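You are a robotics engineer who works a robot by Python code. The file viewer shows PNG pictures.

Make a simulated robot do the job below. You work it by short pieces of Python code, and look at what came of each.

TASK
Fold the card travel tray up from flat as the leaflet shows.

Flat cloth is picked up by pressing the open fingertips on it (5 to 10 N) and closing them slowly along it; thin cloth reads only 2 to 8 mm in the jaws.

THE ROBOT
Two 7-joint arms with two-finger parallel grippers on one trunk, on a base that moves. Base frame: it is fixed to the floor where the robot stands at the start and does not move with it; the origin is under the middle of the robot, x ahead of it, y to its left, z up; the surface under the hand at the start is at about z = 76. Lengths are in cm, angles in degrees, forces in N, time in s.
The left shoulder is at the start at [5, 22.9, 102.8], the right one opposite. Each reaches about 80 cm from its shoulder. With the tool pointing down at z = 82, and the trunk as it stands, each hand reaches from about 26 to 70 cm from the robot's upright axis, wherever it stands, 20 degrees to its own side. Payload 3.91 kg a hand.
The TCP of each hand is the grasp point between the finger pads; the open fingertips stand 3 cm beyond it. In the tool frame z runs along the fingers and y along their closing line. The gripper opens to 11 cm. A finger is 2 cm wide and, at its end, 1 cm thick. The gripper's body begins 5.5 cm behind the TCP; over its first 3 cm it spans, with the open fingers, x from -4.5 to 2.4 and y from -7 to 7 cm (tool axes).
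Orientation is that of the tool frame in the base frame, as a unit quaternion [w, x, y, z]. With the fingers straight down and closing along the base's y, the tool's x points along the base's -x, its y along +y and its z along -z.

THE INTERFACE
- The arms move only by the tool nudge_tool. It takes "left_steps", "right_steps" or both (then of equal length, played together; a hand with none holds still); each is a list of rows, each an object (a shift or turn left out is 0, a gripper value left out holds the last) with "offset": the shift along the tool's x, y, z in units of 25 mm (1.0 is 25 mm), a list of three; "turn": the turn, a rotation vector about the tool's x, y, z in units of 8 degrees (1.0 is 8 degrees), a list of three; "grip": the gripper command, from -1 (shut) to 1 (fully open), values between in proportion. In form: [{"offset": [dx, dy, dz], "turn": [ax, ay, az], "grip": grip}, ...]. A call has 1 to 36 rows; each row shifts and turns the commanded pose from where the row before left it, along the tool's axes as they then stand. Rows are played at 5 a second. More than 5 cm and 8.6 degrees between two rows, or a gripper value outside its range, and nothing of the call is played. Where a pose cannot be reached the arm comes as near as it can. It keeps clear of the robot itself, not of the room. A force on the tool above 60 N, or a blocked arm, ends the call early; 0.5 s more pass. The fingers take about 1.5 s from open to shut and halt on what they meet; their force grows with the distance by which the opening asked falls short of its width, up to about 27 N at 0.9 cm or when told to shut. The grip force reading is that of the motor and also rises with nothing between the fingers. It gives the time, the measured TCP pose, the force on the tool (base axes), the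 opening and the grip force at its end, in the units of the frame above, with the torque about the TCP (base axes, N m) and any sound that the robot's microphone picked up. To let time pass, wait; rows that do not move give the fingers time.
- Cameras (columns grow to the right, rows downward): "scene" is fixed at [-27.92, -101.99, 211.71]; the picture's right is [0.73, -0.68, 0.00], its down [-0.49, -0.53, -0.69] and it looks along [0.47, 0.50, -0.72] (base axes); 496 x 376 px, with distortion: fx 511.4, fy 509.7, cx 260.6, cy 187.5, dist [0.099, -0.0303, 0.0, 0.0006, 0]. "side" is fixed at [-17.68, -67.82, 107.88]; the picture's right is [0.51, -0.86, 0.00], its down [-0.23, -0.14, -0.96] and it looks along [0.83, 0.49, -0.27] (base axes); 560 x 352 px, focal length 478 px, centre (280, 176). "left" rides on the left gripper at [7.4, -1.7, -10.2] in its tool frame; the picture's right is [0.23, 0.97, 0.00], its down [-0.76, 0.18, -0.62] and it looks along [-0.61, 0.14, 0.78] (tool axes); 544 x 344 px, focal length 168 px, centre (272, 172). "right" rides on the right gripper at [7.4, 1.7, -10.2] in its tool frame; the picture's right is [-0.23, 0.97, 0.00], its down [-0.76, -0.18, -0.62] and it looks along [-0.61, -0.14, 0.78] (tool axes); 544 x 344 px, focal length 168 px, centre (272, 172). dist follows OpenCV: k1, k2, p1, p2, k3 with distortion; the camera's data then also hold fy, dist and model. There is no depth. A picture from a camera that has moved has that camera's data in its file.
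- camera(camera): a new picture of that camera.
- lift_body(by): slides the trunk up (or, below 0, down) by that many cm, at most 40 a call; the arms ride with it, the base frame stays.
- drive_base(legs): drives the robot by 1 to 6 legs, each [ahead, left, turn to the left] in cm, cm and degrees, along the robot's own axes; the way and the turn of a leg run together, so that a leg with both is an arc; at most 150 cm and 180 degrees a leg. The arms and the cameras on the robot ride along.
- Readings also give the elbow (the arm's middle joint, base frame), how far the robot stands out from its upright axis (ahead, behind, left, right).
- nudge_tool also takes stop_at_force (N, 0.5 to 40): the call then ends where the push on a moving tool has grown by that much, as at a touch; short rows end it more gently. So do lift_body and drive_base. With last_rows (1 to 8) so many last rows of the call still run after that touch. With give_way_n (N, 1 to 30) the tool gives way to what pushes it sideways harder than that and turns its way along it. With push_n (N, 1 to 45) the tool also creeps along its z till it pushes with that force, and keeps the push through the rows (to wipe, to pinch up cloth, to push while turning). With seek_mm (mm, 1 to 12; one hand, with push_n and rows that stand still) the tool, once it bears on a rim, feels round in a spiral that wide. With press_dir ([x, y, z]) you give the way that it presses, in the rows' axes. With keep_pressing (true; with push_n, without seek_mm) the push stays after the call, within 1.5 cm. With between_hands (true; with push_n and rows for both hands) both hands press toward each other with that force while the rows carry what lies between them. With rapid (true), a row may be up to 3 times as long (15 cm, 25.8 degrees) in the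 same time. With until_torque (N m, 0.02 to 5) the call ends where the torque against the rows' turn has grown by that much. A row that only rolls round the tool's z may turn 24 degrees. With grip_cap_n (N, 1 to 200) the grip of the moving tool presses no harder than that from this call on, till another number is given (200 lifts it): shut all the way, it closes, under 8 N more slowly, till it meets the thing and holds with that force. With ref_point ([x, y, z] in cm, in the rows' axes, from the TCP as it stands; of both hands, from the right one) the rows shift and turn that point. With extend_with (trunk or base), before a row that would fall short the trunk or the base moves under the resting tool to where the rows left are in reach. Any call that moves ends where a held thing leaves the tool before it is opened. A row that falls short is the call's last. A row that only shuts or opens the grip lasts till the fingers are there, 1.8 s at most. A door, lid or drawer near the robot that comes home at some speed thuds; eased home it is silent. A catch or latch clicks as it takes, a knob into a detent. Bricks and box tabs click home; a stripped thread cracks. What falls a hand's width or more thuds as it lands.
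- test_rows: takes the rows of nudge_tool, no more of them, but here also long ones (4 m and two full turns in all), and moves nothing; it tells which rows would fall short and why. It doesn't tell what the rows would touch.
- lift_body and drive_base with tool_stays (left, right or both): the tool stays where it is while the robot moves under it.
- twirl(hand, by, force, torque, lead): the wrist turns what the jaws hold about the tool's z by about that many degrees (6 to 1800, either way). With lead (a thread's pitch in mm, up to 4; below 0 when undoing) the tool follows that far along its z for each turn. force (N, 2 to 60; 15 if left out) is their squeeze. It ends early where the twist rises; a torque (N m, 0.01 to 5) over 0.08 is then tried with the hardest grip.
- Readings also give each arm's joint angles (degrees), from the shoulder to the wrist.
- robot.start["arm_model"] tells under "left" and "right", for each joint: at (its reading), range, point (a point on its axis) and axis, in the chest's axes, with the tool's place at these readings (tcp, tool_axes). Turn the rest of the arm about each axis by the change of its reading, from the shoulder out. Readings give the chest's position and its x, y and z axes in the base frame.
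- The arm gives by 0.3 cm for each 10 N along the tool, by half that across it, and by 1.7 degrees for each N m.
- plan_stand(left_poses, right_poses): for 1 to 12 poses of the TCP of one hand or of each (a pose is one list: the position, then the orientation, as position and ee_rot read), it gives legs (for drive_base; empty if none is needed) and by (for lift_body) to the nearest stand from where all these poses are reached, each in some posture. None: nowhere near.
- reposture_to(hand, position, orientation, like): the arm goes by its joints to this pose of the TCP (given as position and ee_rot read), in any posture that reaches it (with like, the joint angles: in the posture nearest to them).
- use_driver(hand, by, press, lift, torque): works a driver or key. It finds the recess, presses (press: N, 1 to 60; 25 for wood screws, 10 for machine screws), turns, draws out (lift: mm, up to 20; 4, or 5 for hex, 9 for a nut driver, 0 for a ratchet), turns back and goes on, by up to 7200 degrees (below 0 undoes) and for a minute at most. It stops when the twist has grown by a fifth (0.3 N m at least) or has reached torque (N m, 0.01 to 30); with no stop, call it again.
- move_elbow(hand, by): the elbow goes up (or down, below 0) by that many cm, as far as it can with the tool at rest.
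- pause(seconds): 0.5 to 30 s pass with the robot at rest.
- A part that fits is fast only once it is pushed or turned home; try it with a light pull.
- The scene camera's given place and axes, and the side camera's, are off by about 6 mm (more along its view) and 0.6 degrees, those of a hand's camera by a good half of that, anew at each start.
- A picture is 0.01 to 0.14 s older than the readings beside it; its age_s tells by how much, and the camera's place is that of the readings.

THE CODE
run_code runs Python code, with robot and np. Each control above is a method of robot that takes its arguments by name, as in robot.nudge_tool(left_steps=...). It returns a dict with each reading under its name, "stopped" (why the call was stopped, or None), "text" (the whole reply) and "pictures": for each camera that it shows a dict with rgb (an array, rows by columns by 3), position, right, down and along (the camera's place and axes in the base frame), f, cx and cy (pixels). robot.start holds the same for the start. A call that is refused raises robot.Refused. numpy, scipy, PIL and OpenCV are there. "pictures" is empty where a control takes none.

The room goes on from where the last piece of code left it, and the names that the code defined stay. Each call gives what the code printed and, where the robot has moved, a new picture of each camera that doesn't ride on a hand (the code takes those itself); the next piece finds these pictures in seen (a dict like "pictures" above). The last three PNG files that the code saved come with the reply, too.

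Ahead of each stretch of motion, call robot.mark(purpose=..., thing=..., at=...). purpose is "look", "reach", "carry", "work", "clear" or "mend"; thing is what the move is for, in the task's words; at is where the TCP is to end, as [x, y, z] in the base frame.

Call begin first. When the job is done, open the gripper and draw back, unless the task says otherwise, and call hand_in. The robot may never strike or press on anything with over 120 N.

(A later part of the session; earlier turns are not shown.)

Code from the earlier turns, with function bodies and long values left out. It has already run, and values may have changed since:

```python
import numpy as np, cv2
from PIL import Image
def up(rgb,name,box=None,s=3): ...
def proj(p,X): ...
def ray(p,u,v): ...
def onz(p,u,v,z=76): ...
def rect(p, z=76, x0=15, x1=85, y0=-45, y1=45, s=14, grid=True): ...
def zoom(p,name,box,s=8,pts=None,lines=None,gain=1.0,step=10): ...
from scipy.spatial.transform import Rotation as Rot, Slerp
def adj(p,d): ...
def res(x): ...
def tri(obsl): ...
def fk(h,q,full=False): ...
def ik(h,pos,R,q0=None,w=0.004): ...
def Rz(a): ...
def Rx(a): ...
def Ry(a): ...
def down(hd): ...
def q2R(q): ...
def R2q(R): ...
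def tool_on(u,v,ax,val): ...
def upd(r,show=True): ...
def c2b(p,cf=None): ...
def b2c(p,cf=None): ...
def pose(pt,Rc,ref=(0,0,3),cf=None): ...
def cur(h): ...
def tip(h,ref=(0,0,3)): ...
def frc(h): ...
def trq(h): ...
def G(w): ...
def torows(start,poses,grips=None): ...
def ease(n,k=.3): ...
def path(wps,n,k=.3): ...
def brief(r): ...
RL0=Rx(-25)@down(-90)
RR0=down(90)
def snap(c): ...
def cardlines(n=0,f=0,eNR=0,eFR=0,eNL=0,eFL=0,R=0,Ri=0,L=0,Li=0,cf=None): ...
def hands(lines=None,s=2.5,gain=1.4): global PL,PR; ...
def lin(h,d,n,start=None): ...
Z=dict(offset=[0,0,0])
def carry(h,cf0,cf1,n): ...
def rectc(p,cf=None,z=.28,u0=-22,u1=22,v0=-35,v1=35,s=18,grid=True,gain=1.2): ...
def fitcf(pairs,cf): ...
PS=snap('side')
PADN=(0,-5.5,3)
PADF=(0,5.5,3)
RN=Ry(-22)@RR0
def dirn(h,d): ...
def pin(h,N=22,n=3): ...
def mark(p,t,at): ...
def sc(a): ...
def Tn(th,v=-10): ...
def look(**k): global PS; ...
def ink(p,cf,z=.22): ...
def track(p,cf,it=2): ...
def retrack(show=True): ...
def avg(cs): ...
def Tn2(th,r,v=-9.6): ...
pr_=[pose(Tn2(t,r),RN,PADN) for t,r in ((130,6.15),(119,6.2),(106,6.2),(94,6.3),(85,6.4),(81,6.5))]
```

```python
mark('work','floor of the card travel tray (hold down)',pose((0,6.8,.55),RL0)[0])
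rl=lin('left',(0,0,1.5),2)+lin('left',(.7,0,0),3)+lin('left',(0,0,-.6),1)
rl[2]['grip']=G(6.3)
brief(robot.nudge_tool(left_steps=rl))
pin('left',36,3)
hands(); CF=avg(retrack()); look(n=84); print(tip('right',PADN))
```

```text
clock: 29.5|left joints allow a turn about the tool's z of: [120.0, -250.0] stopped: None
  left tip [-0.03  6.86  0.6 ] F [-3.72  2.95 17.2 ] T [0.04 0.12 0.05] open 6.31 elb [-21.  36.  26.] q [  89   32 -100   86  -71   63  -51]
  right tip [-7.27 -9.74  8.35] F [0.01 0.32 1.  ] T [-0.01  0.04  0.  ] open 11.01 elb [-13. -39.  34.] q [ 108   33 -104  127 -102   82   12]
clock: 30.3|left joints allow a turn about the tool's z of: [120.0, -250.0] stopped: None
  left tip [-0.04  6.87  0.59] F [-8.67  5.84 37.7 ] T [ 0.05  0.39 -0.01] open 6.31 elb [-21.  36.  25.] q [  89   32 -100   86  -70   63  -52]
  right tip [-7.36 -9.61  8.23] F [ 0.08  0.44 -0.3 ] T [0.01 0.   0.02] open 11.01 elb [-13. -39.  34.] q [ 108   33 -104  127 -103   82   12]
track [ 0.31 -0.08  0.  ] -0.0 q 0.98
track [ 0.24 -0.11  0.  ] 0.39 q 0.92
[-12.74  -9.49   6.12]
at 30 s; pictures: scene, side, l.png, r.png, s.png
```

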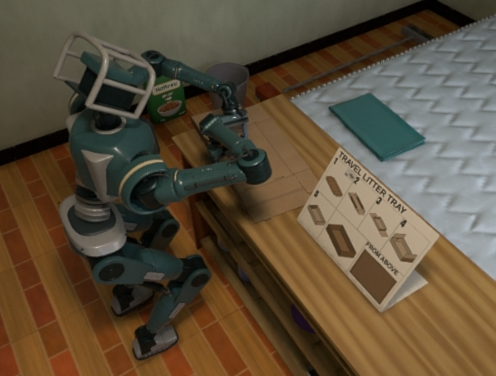

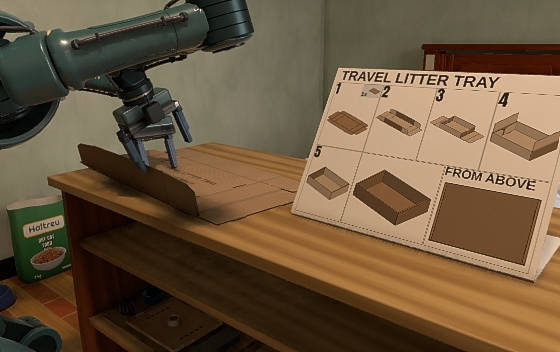

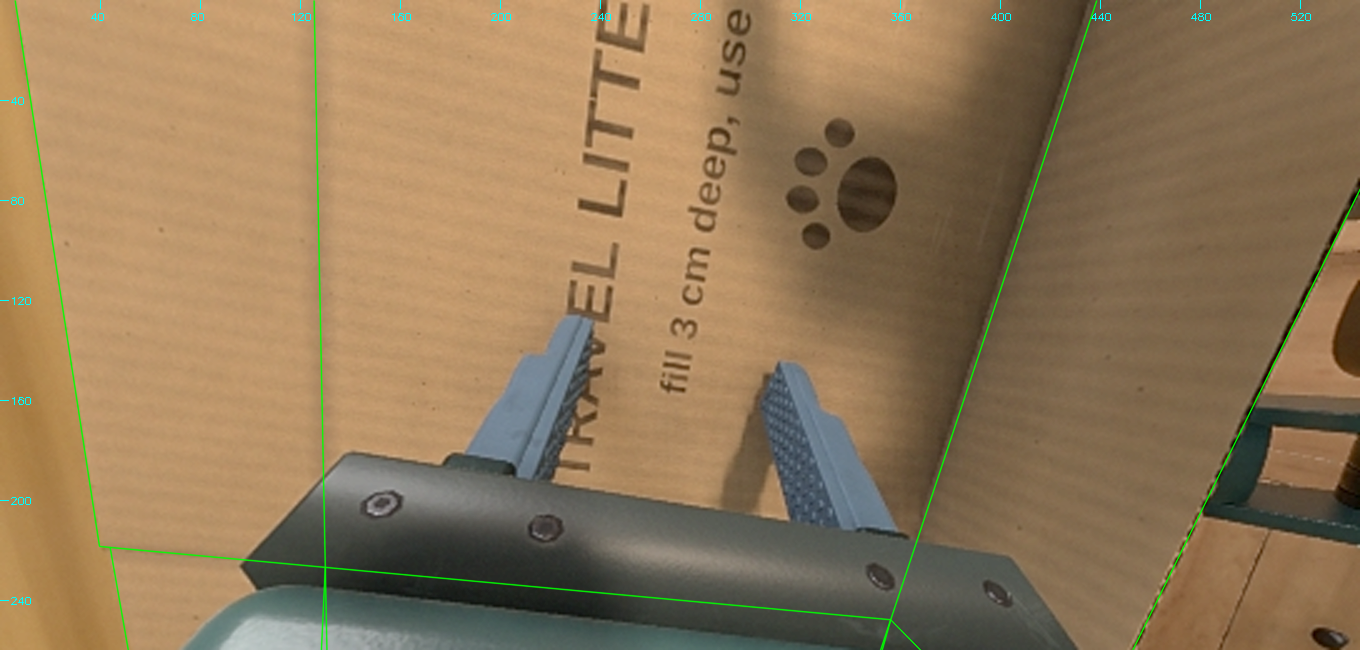

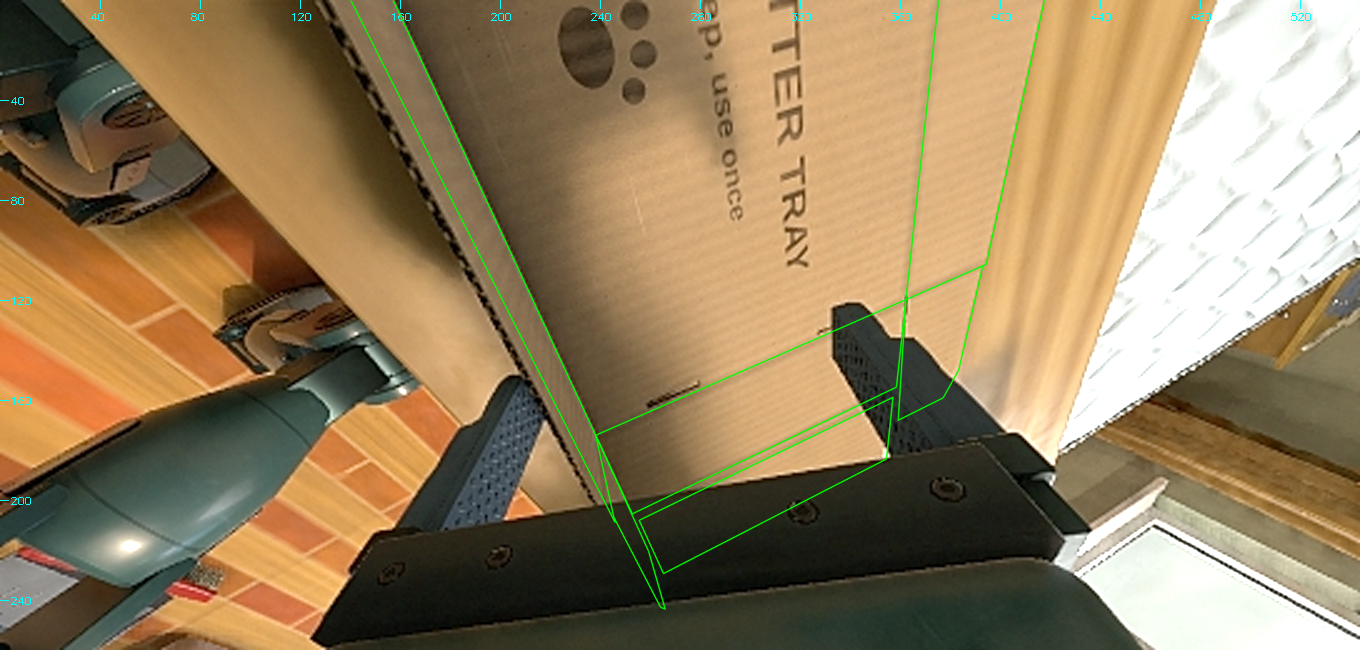

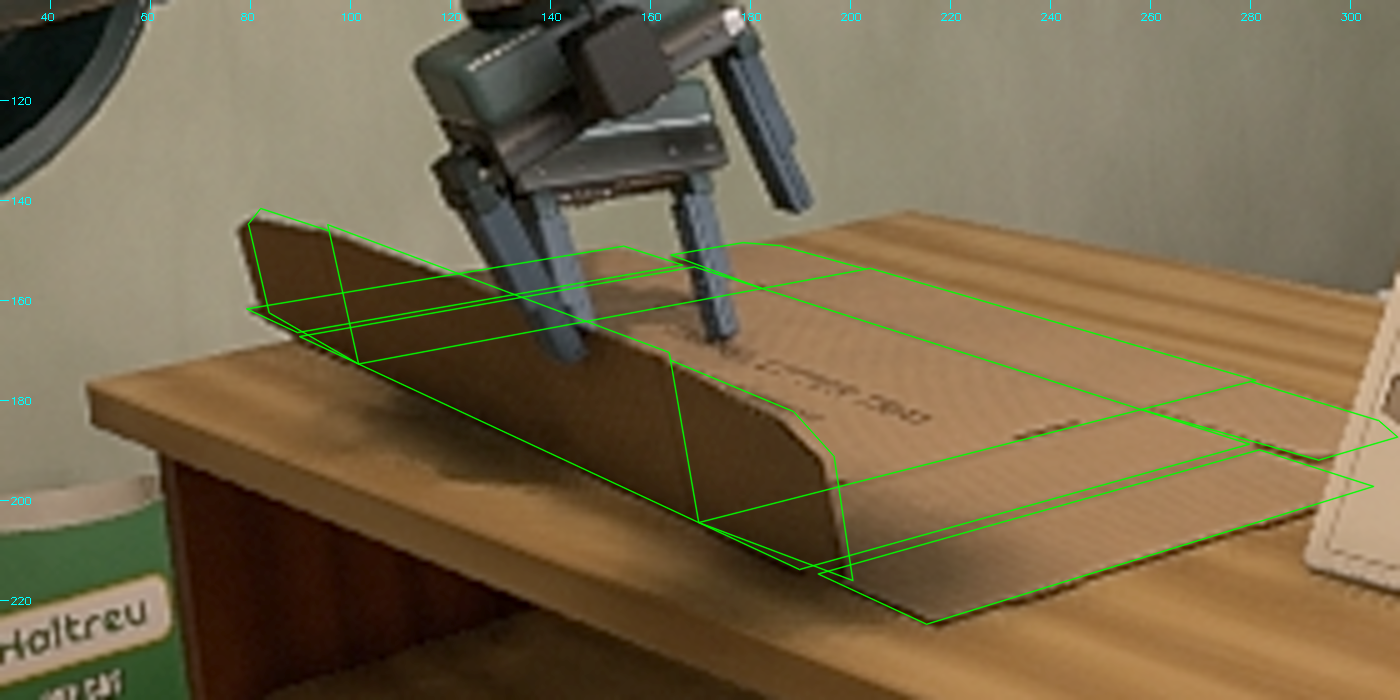

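```python
seq=[(88,6.1),(101,6.1),(116,6.1),(131,6.1),(145,6.1),(154,6.1),(157,6.1),(157,6.1),(152,6.1),(139,6.1),(123,6.1),(107,6.2),(93,6.4)]
pa=[pose(Tn2(t,r,-9.5)+[.2*(t>110),0,0],RN,PADN) for t,r in seq]+[pose(Tn2(85,7.0,-9.5),RN,PADN),pose((-12.3,-9.5,8.6),RN,PADN)]
RF=Ry(2.7)@RR0
pb=path([pa[-1],pose((-9,-9.6,9),Ry(-19)@RR0,PADN),pose((3,-10,5.5),Ry(-3)@RR0,PADN),pose((19.3,-10,2),RF,PADF),pose((19.5,-10,.6),RF,PADF)],12)
rr=torows(cur('right'),pa+pb); t=robot.test_rows(right_steps=rr)['text']; print(t)
if t.startswith('every'):
    mark('work','near long wall of the card travel tray',pa[6][0])
    brief(robot.nudge_tool(right_steps=rr[:len(pa)]))
    mark('reach','far long wall of the card travel tray',pb[-1][0])
    brief(robot.nudge_tool(right_steps=rr[len(pa):]))
    hands(); cs=retrack(); look(n=90); print(tip('right',PADF))
```

```text
every row is in reach
clock: 34.3|right joints allow a turn about the tool's z of: [160.0, -180.0] stopped: None
  left tip [-0.29  6.97  0.59] F [-8.06  5.31 36.9 ] T [-0.02  0.42  0.03] open 6.31 elb [-22.  36.  25.] q [  89   32 -100   86  -70   63  -52]
  right tip [-7.16 -9.53 10.93] F [0.02 0.63 0.4 ] T [-0.03 -0.03 -0.04] open 11.01 elb [-14. -39.  35.] q [ 110   34 -101  125  -98   83    9]
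clock: 37.2|right joints allow a turn about the tool's z of: [230.0, -110.0] stopped: None
  left tip [-0.28  6.96  0.59] F [-8.26  4.94 37.1 ] T [0.05 0.38 0.  ] open 6.31 elb [-22.  36.  25.] q [  89   32 -100   86  -70   63  -52]
  right tip [ 14.16 -10.12   1.02] F [0.3 0.4 0.5] T [ 0.    0.02 -0.03] open 11.01 elb [-11. -26.  26.] q [  89    8 -101   37  -80   85  -55]
track [0.05 0.01 0.  ] -0.14 q 0.98
track [-0.07  0.05  0.  ] 0.11 q 0.95
[ 19.65 -10.11   0.79]
at 37 s; pictures: scene, side, l.png, r.png, s.png
```

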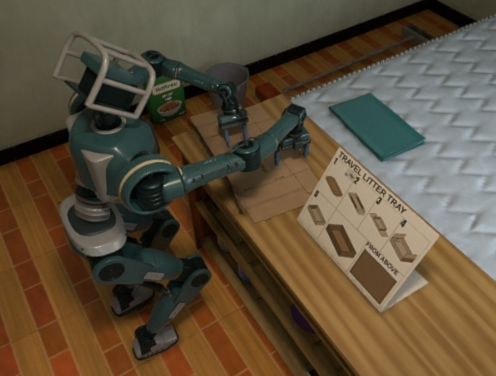

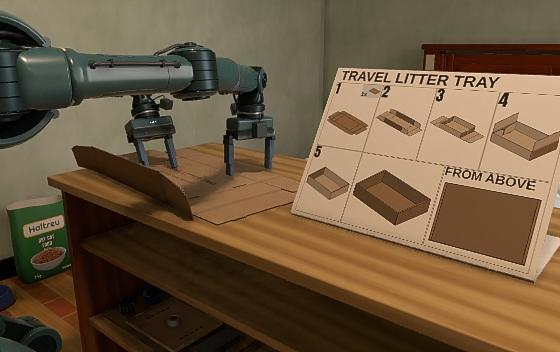

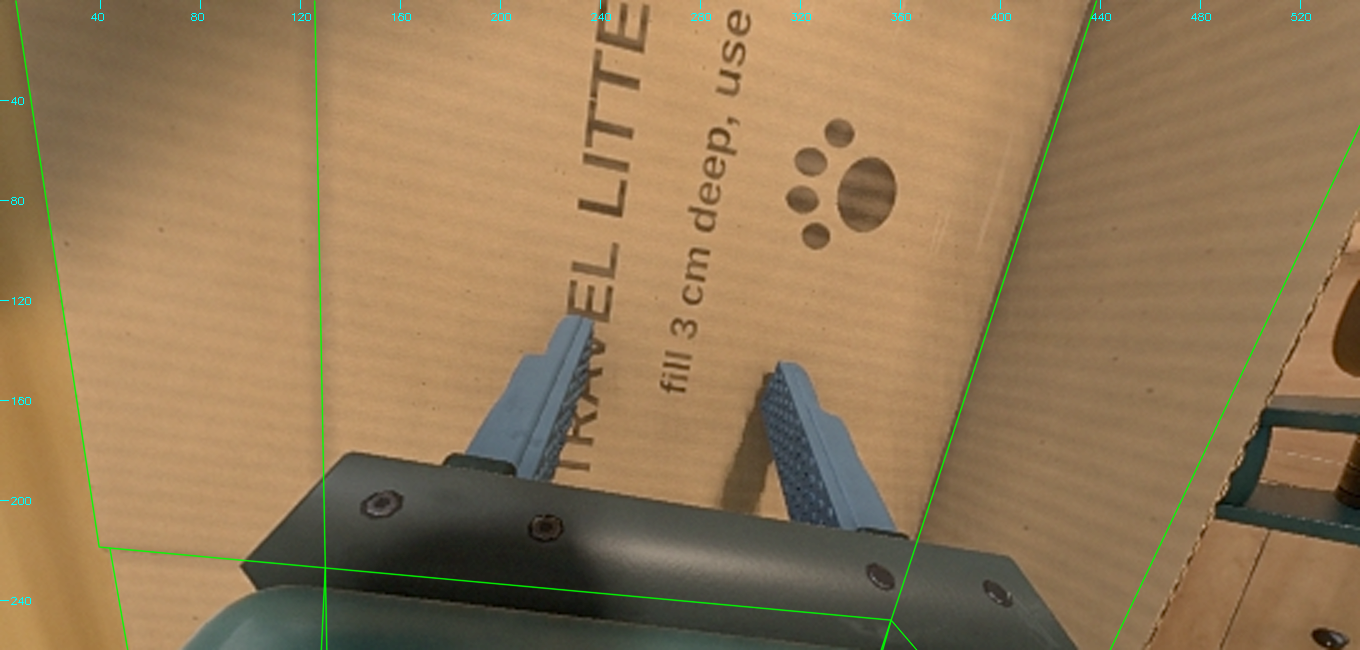

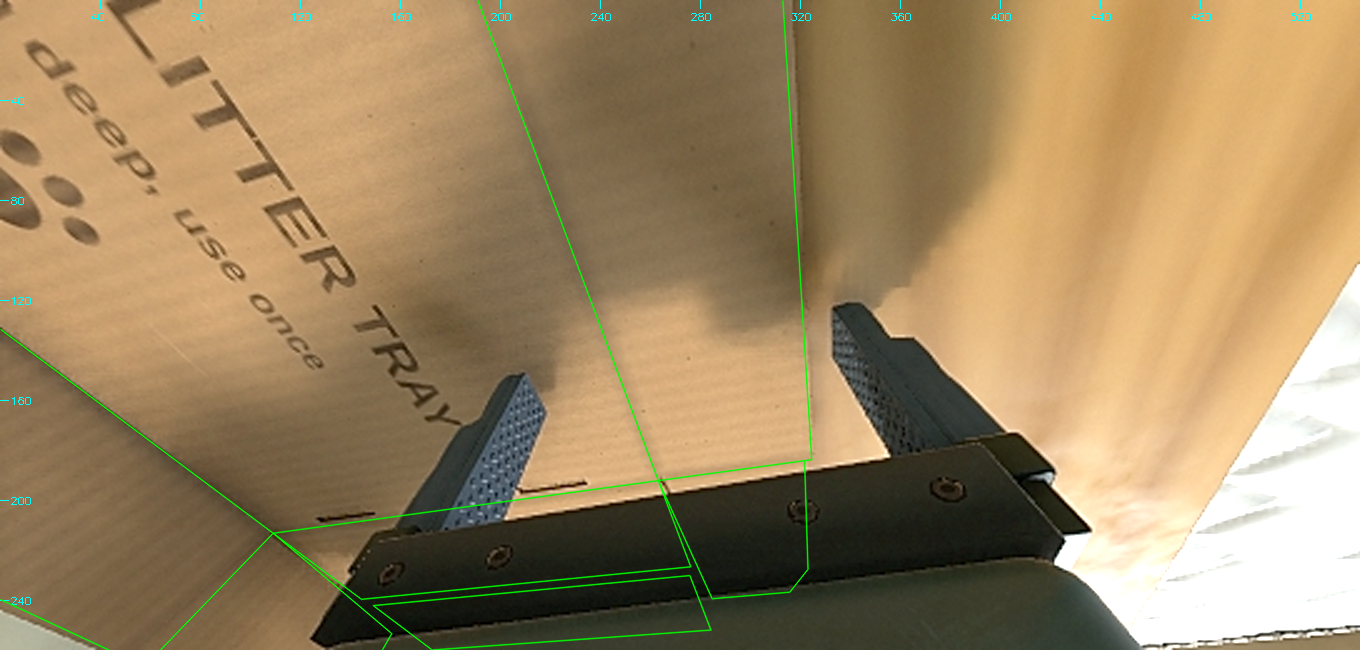

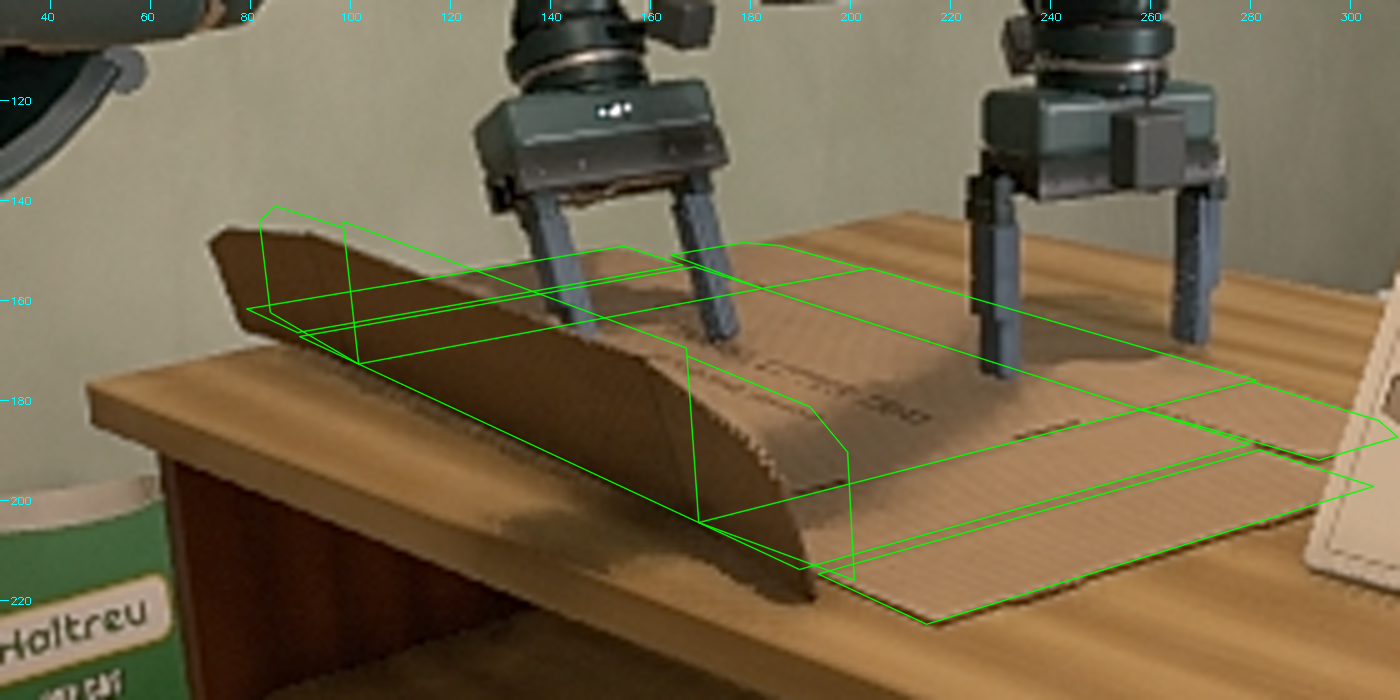

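```python
for a in (66,70,74,78,82,86,90):
    L=cardlines(n=a); print(a,(proj(PS,L[1][1])-[30,100])*5,(proj(PS,L[1][2])-[30,100])*5)
CF=avg(cs); PSa=PS
mark('reach','far long wall of the card travel tray',pose((19.3,-10,0),RF,PADF)[0])
brief(robot.nudge_tool(right_steps=lin('right',(-.3,0,-.5),2)+lin('right',(0,0,-.7),9),stop_at_force=2.0))
print(tip('right',PADF))
PS=snap('side')
a=zoom(PSa,None,(60,130,300,230),5,step=20);b=zoom(PS,None,(60,130,300,230),5,step=20)
Image.fromarray(np.vstack([a,b])).save('s.png'); hands(cardlines(n=74))
```

```text
66 [618.99 376.87] [283.87 242.63]
70 [629.62 369.89] [293.09 237.35]
74 [640.55 363.71] [302.6  232.73]
78 [651.69 358.36] [312.33 228.78]
82 [663.   353.87] [322.25 225.52]
86 [674.42 350.25] [332.29 222.97]
90 [685.87 347.51] [342.41 221.13]
clock: 39.4|right joints allow a turn about the tool's z of: [230.0, -110.0]|stopped in row 9 (right hand): the force on the tool changed by as much as was asked; the commanded pose now lies on the row's line, as far along as the tool got stopped: stopped in row 9 (right hand): the force on the tool changed by as much as was asked; the commanded pose now lies on the row's line, as far along as the tool got
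  left tip [-0.27  6.93  0.59] F [-8.84  5.81 37.2 ] T [ 0.01  0.4  -0.03] open 6.31 elb [-22.  36.  25.] q [  89   32 -100   86  -70   63  -52]
  right tip [ 13.68 -10.04   0.34] F [ 0.15 -0.16 -0.2 ] T [-0.   -0.03 -0.03] open 11.01 elb [-10. -26.  26.] q [  89    9 -101   39  -81   84  -54]
[ 19.18 -10.03   0.12]
at 39 s; pictures: scene, side, s.png, l.png, r.png
```

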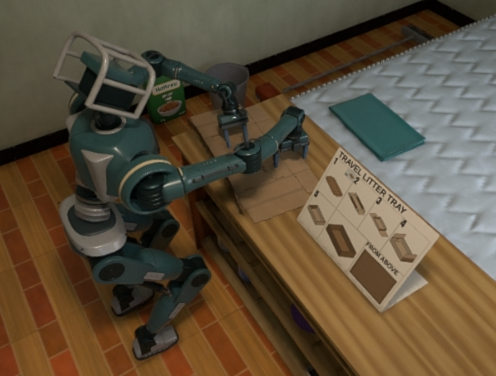

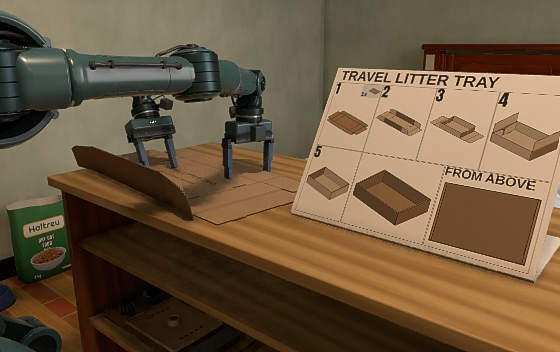

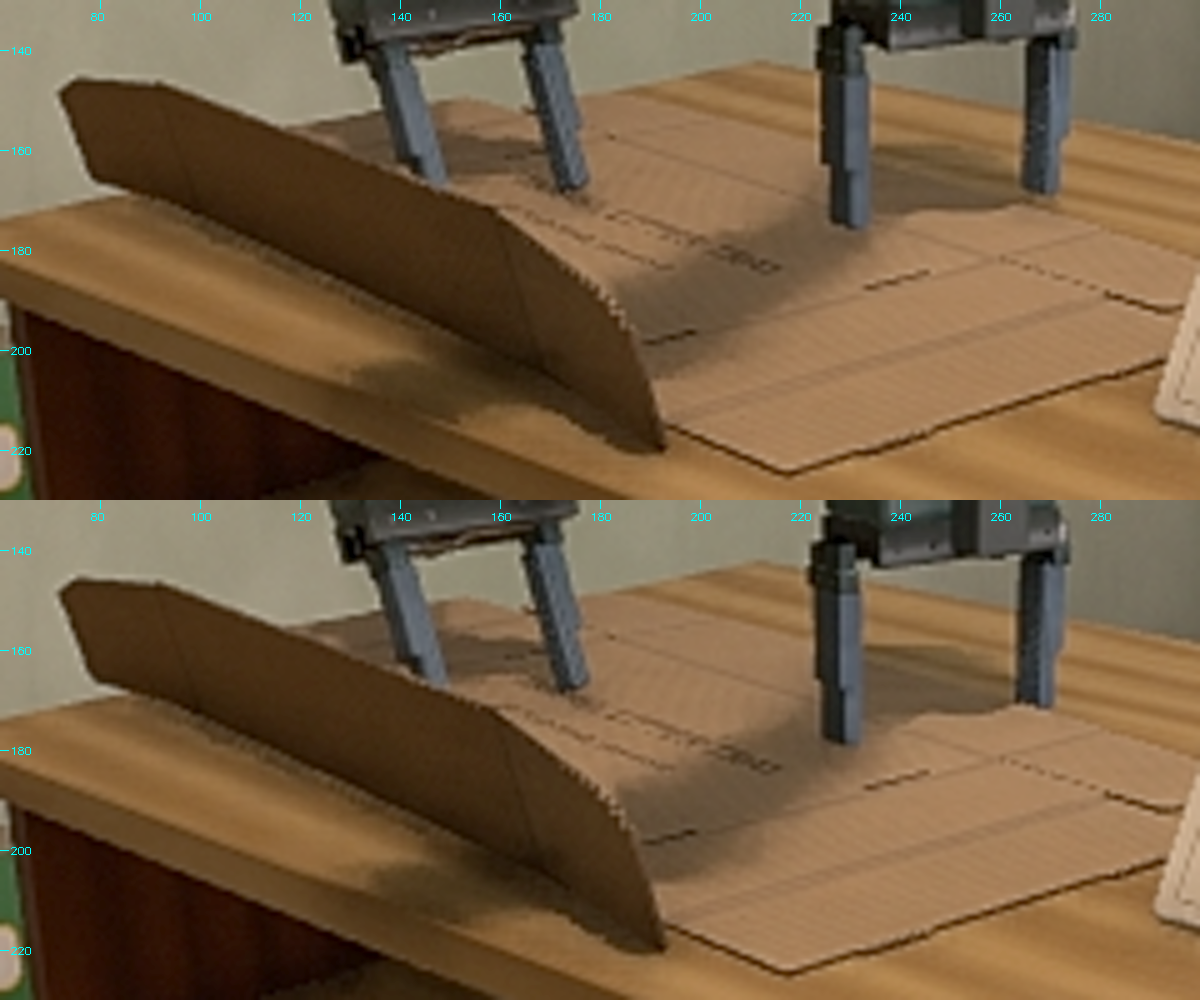

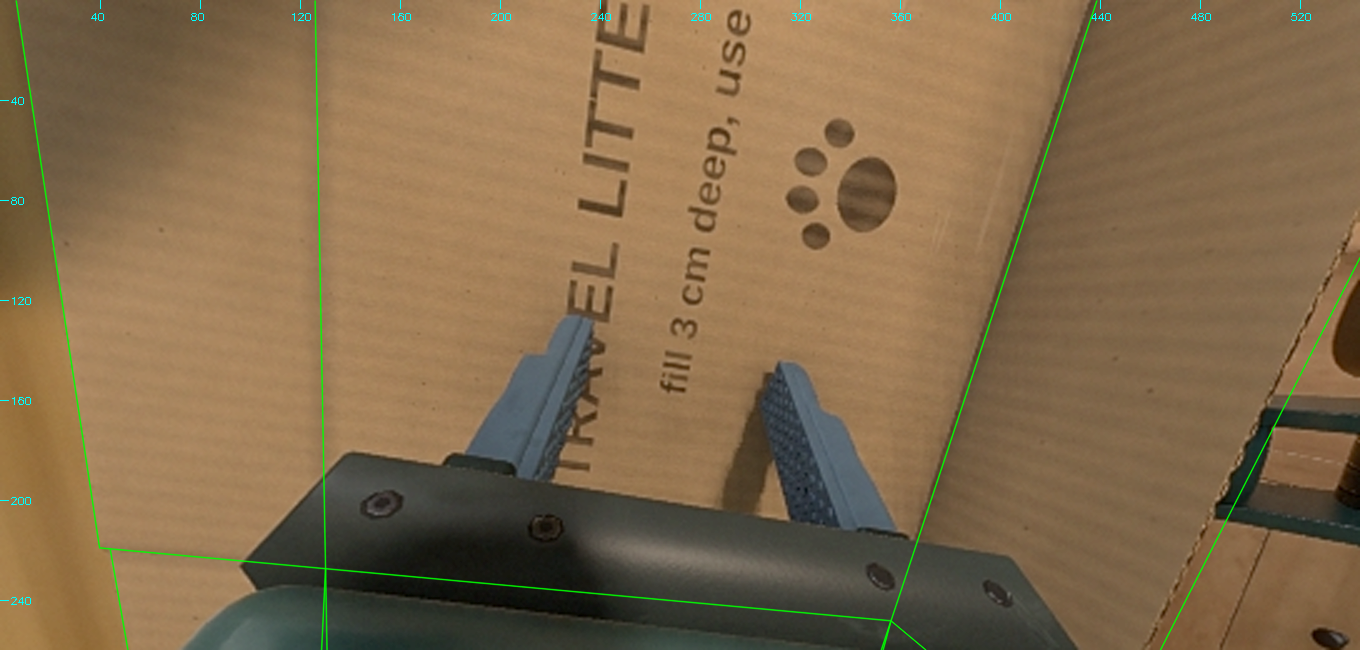

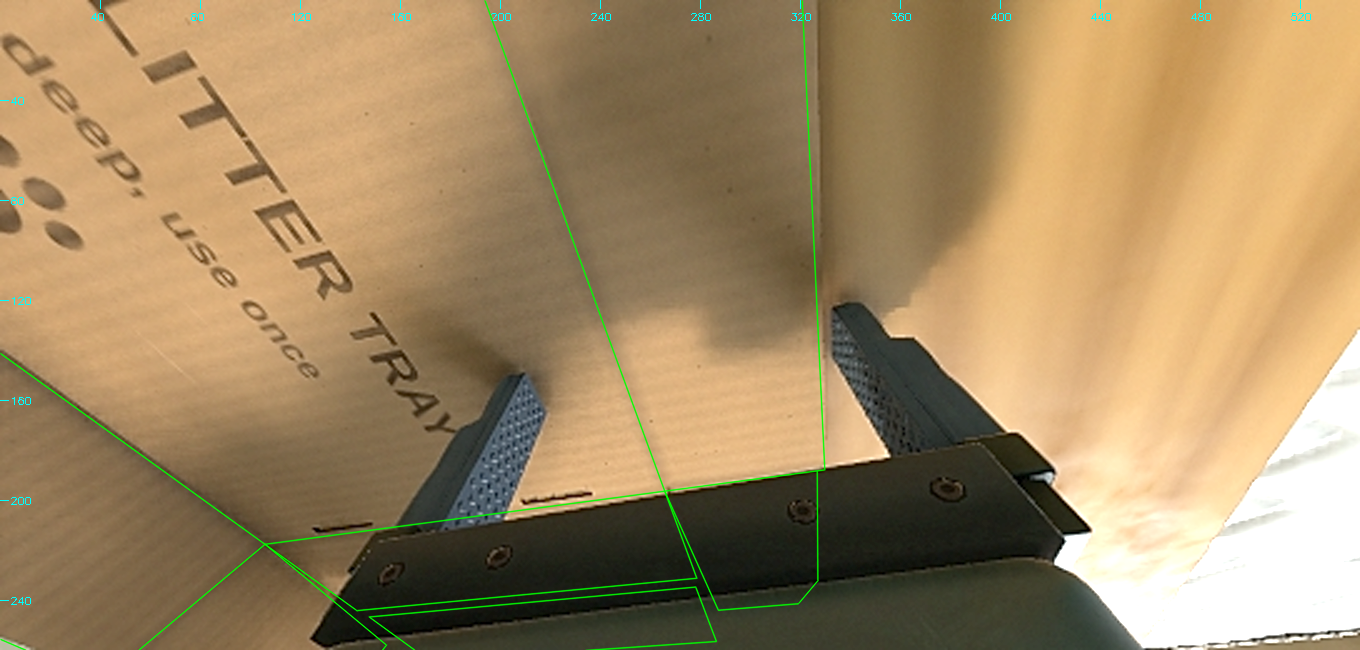

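```python
p0=tip('right',PADF); Rc=Rz(-CF['a'])@cur('right')[1]
pts=[p0+[-.25,0,-.08],p0+[-.42,0,-.13],p0+[-.42,0,-.13],p0+[-.42,0,-.13]]
for t in (2,5,9,14,20,26,32,38,43,46):
    s_,c_=sc(t); pts.append(pts[3]+[7.2*(c_-1),0,7.2*s_])
pa=[pose(p,Rc,PADF) for p in pts]
mark('work','far long wall of the card travel tray',pa[-1][0])
brief(robot.nudge_tool(right_steps=torows(cur('right'),pa),push_n=7.5,press_dir=dirn('right',(-1,0,0))))
hands(); cs=retrack(); CF=avg(cs); look(n=77,f=45); print(tip('right',PADF))
```

```text
clock: 42.7|right joints allow a turn about the tool's z of: [220.0, -120.0] stopped: None
  left tip [-0.29  6.89  0.59] F [-8.42  5.1  34.7 ] T [ 0.08  0.33 -0.15] open 6.33 elb [-22.  36.  25.] q [  89   32 -100   86  -70   63  -52]
  right tip [ 10.44 -10.15   5.39] F [ 0.64 -0.75  0.4 ] T [-0.01  0.02  0.03] open 11.01 elb [-10. -30.  29.] q [  95   17 -100   57  -80   87  -44]
track [ 0.01 -0.07  0.  ] -0.36 q 0.98
track [ 0.11 -0.15  0.  ] -0.19 q 0.93
[15.92 -9.96  5.17]
at 43 s; pictures: scene, side, l.png, r.png, s.png
```

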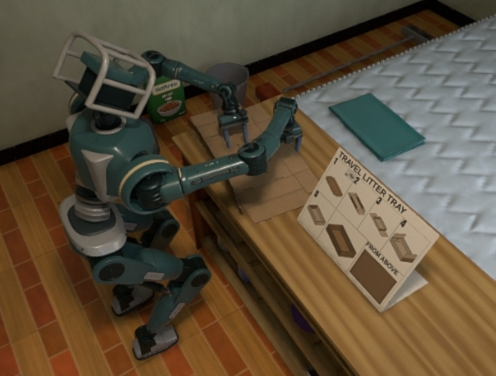

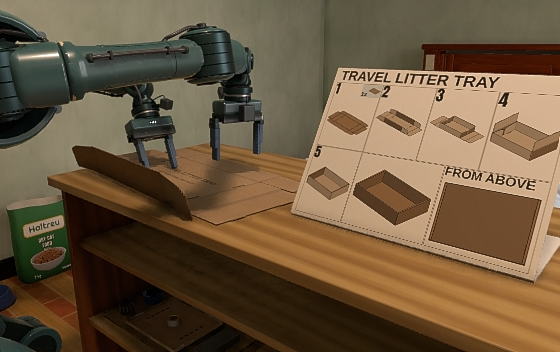

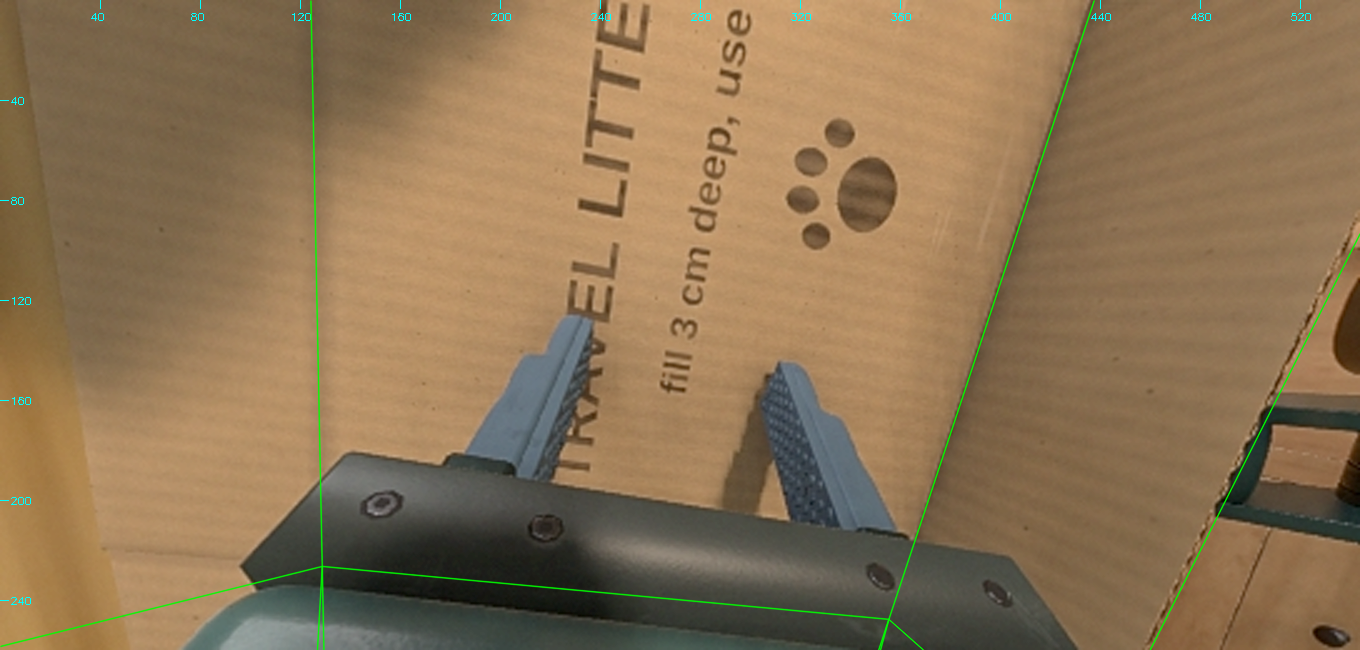

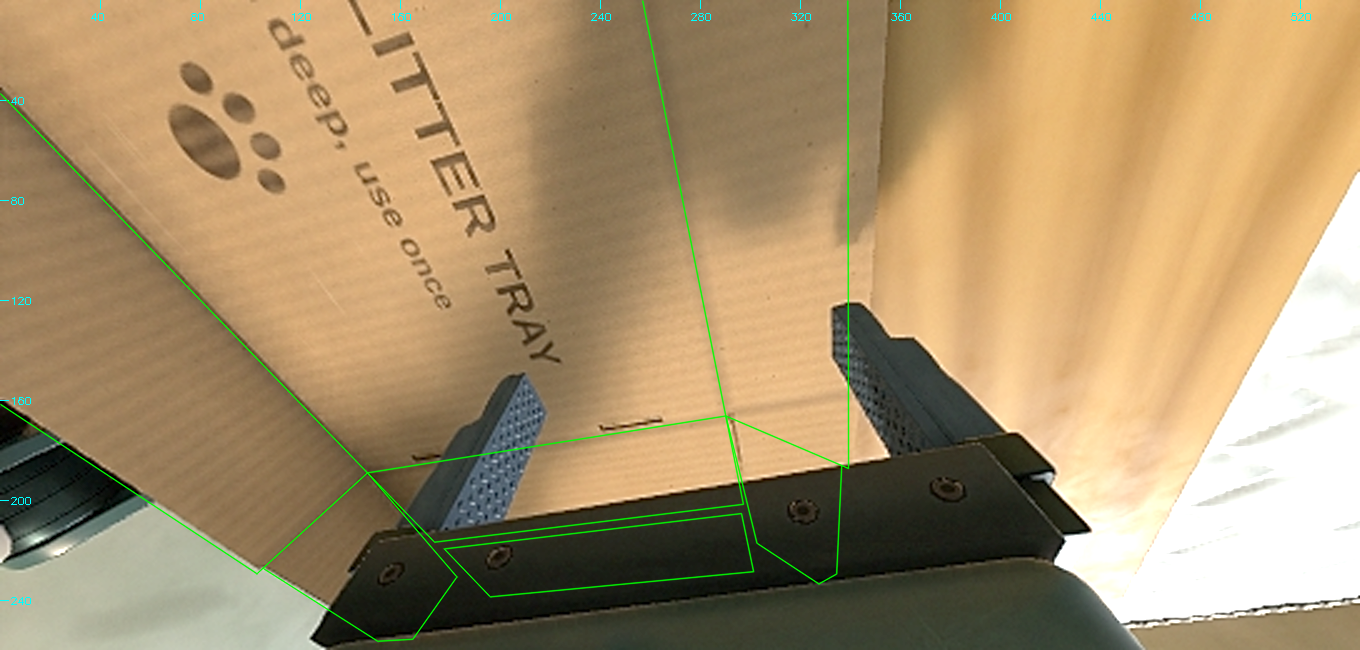

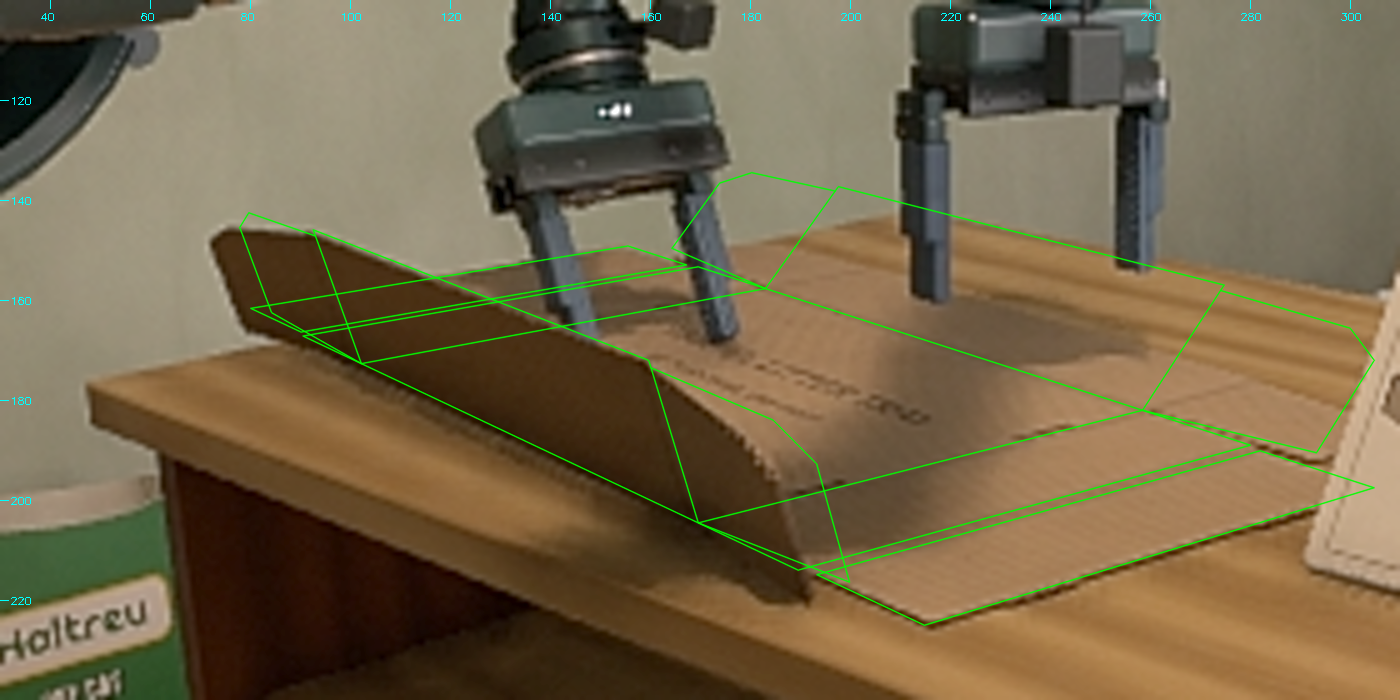

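```python
a=zoom(PSa,None,(170,140,300,200),10,step=20);b=zoom(PS,None,(170,140,300,200),10,step=20)
Image.fromarray(np.vstack([a,b])).save('s.png')
zoom(PR,'r.png',(230,60,400,200),8,lines=cardlines(n=77))
zoom(PL,'l.png',(0,150,170,330),7,lines=cardlines(n=77),gain=1.4)
print(Rot.from_matrix(Rc@RR0.T).as_rotvec(degrees=True))
```

```text
[-0.01  2.29  0.11]
at 43 s; pictures: s.png, r.png, l.png
```

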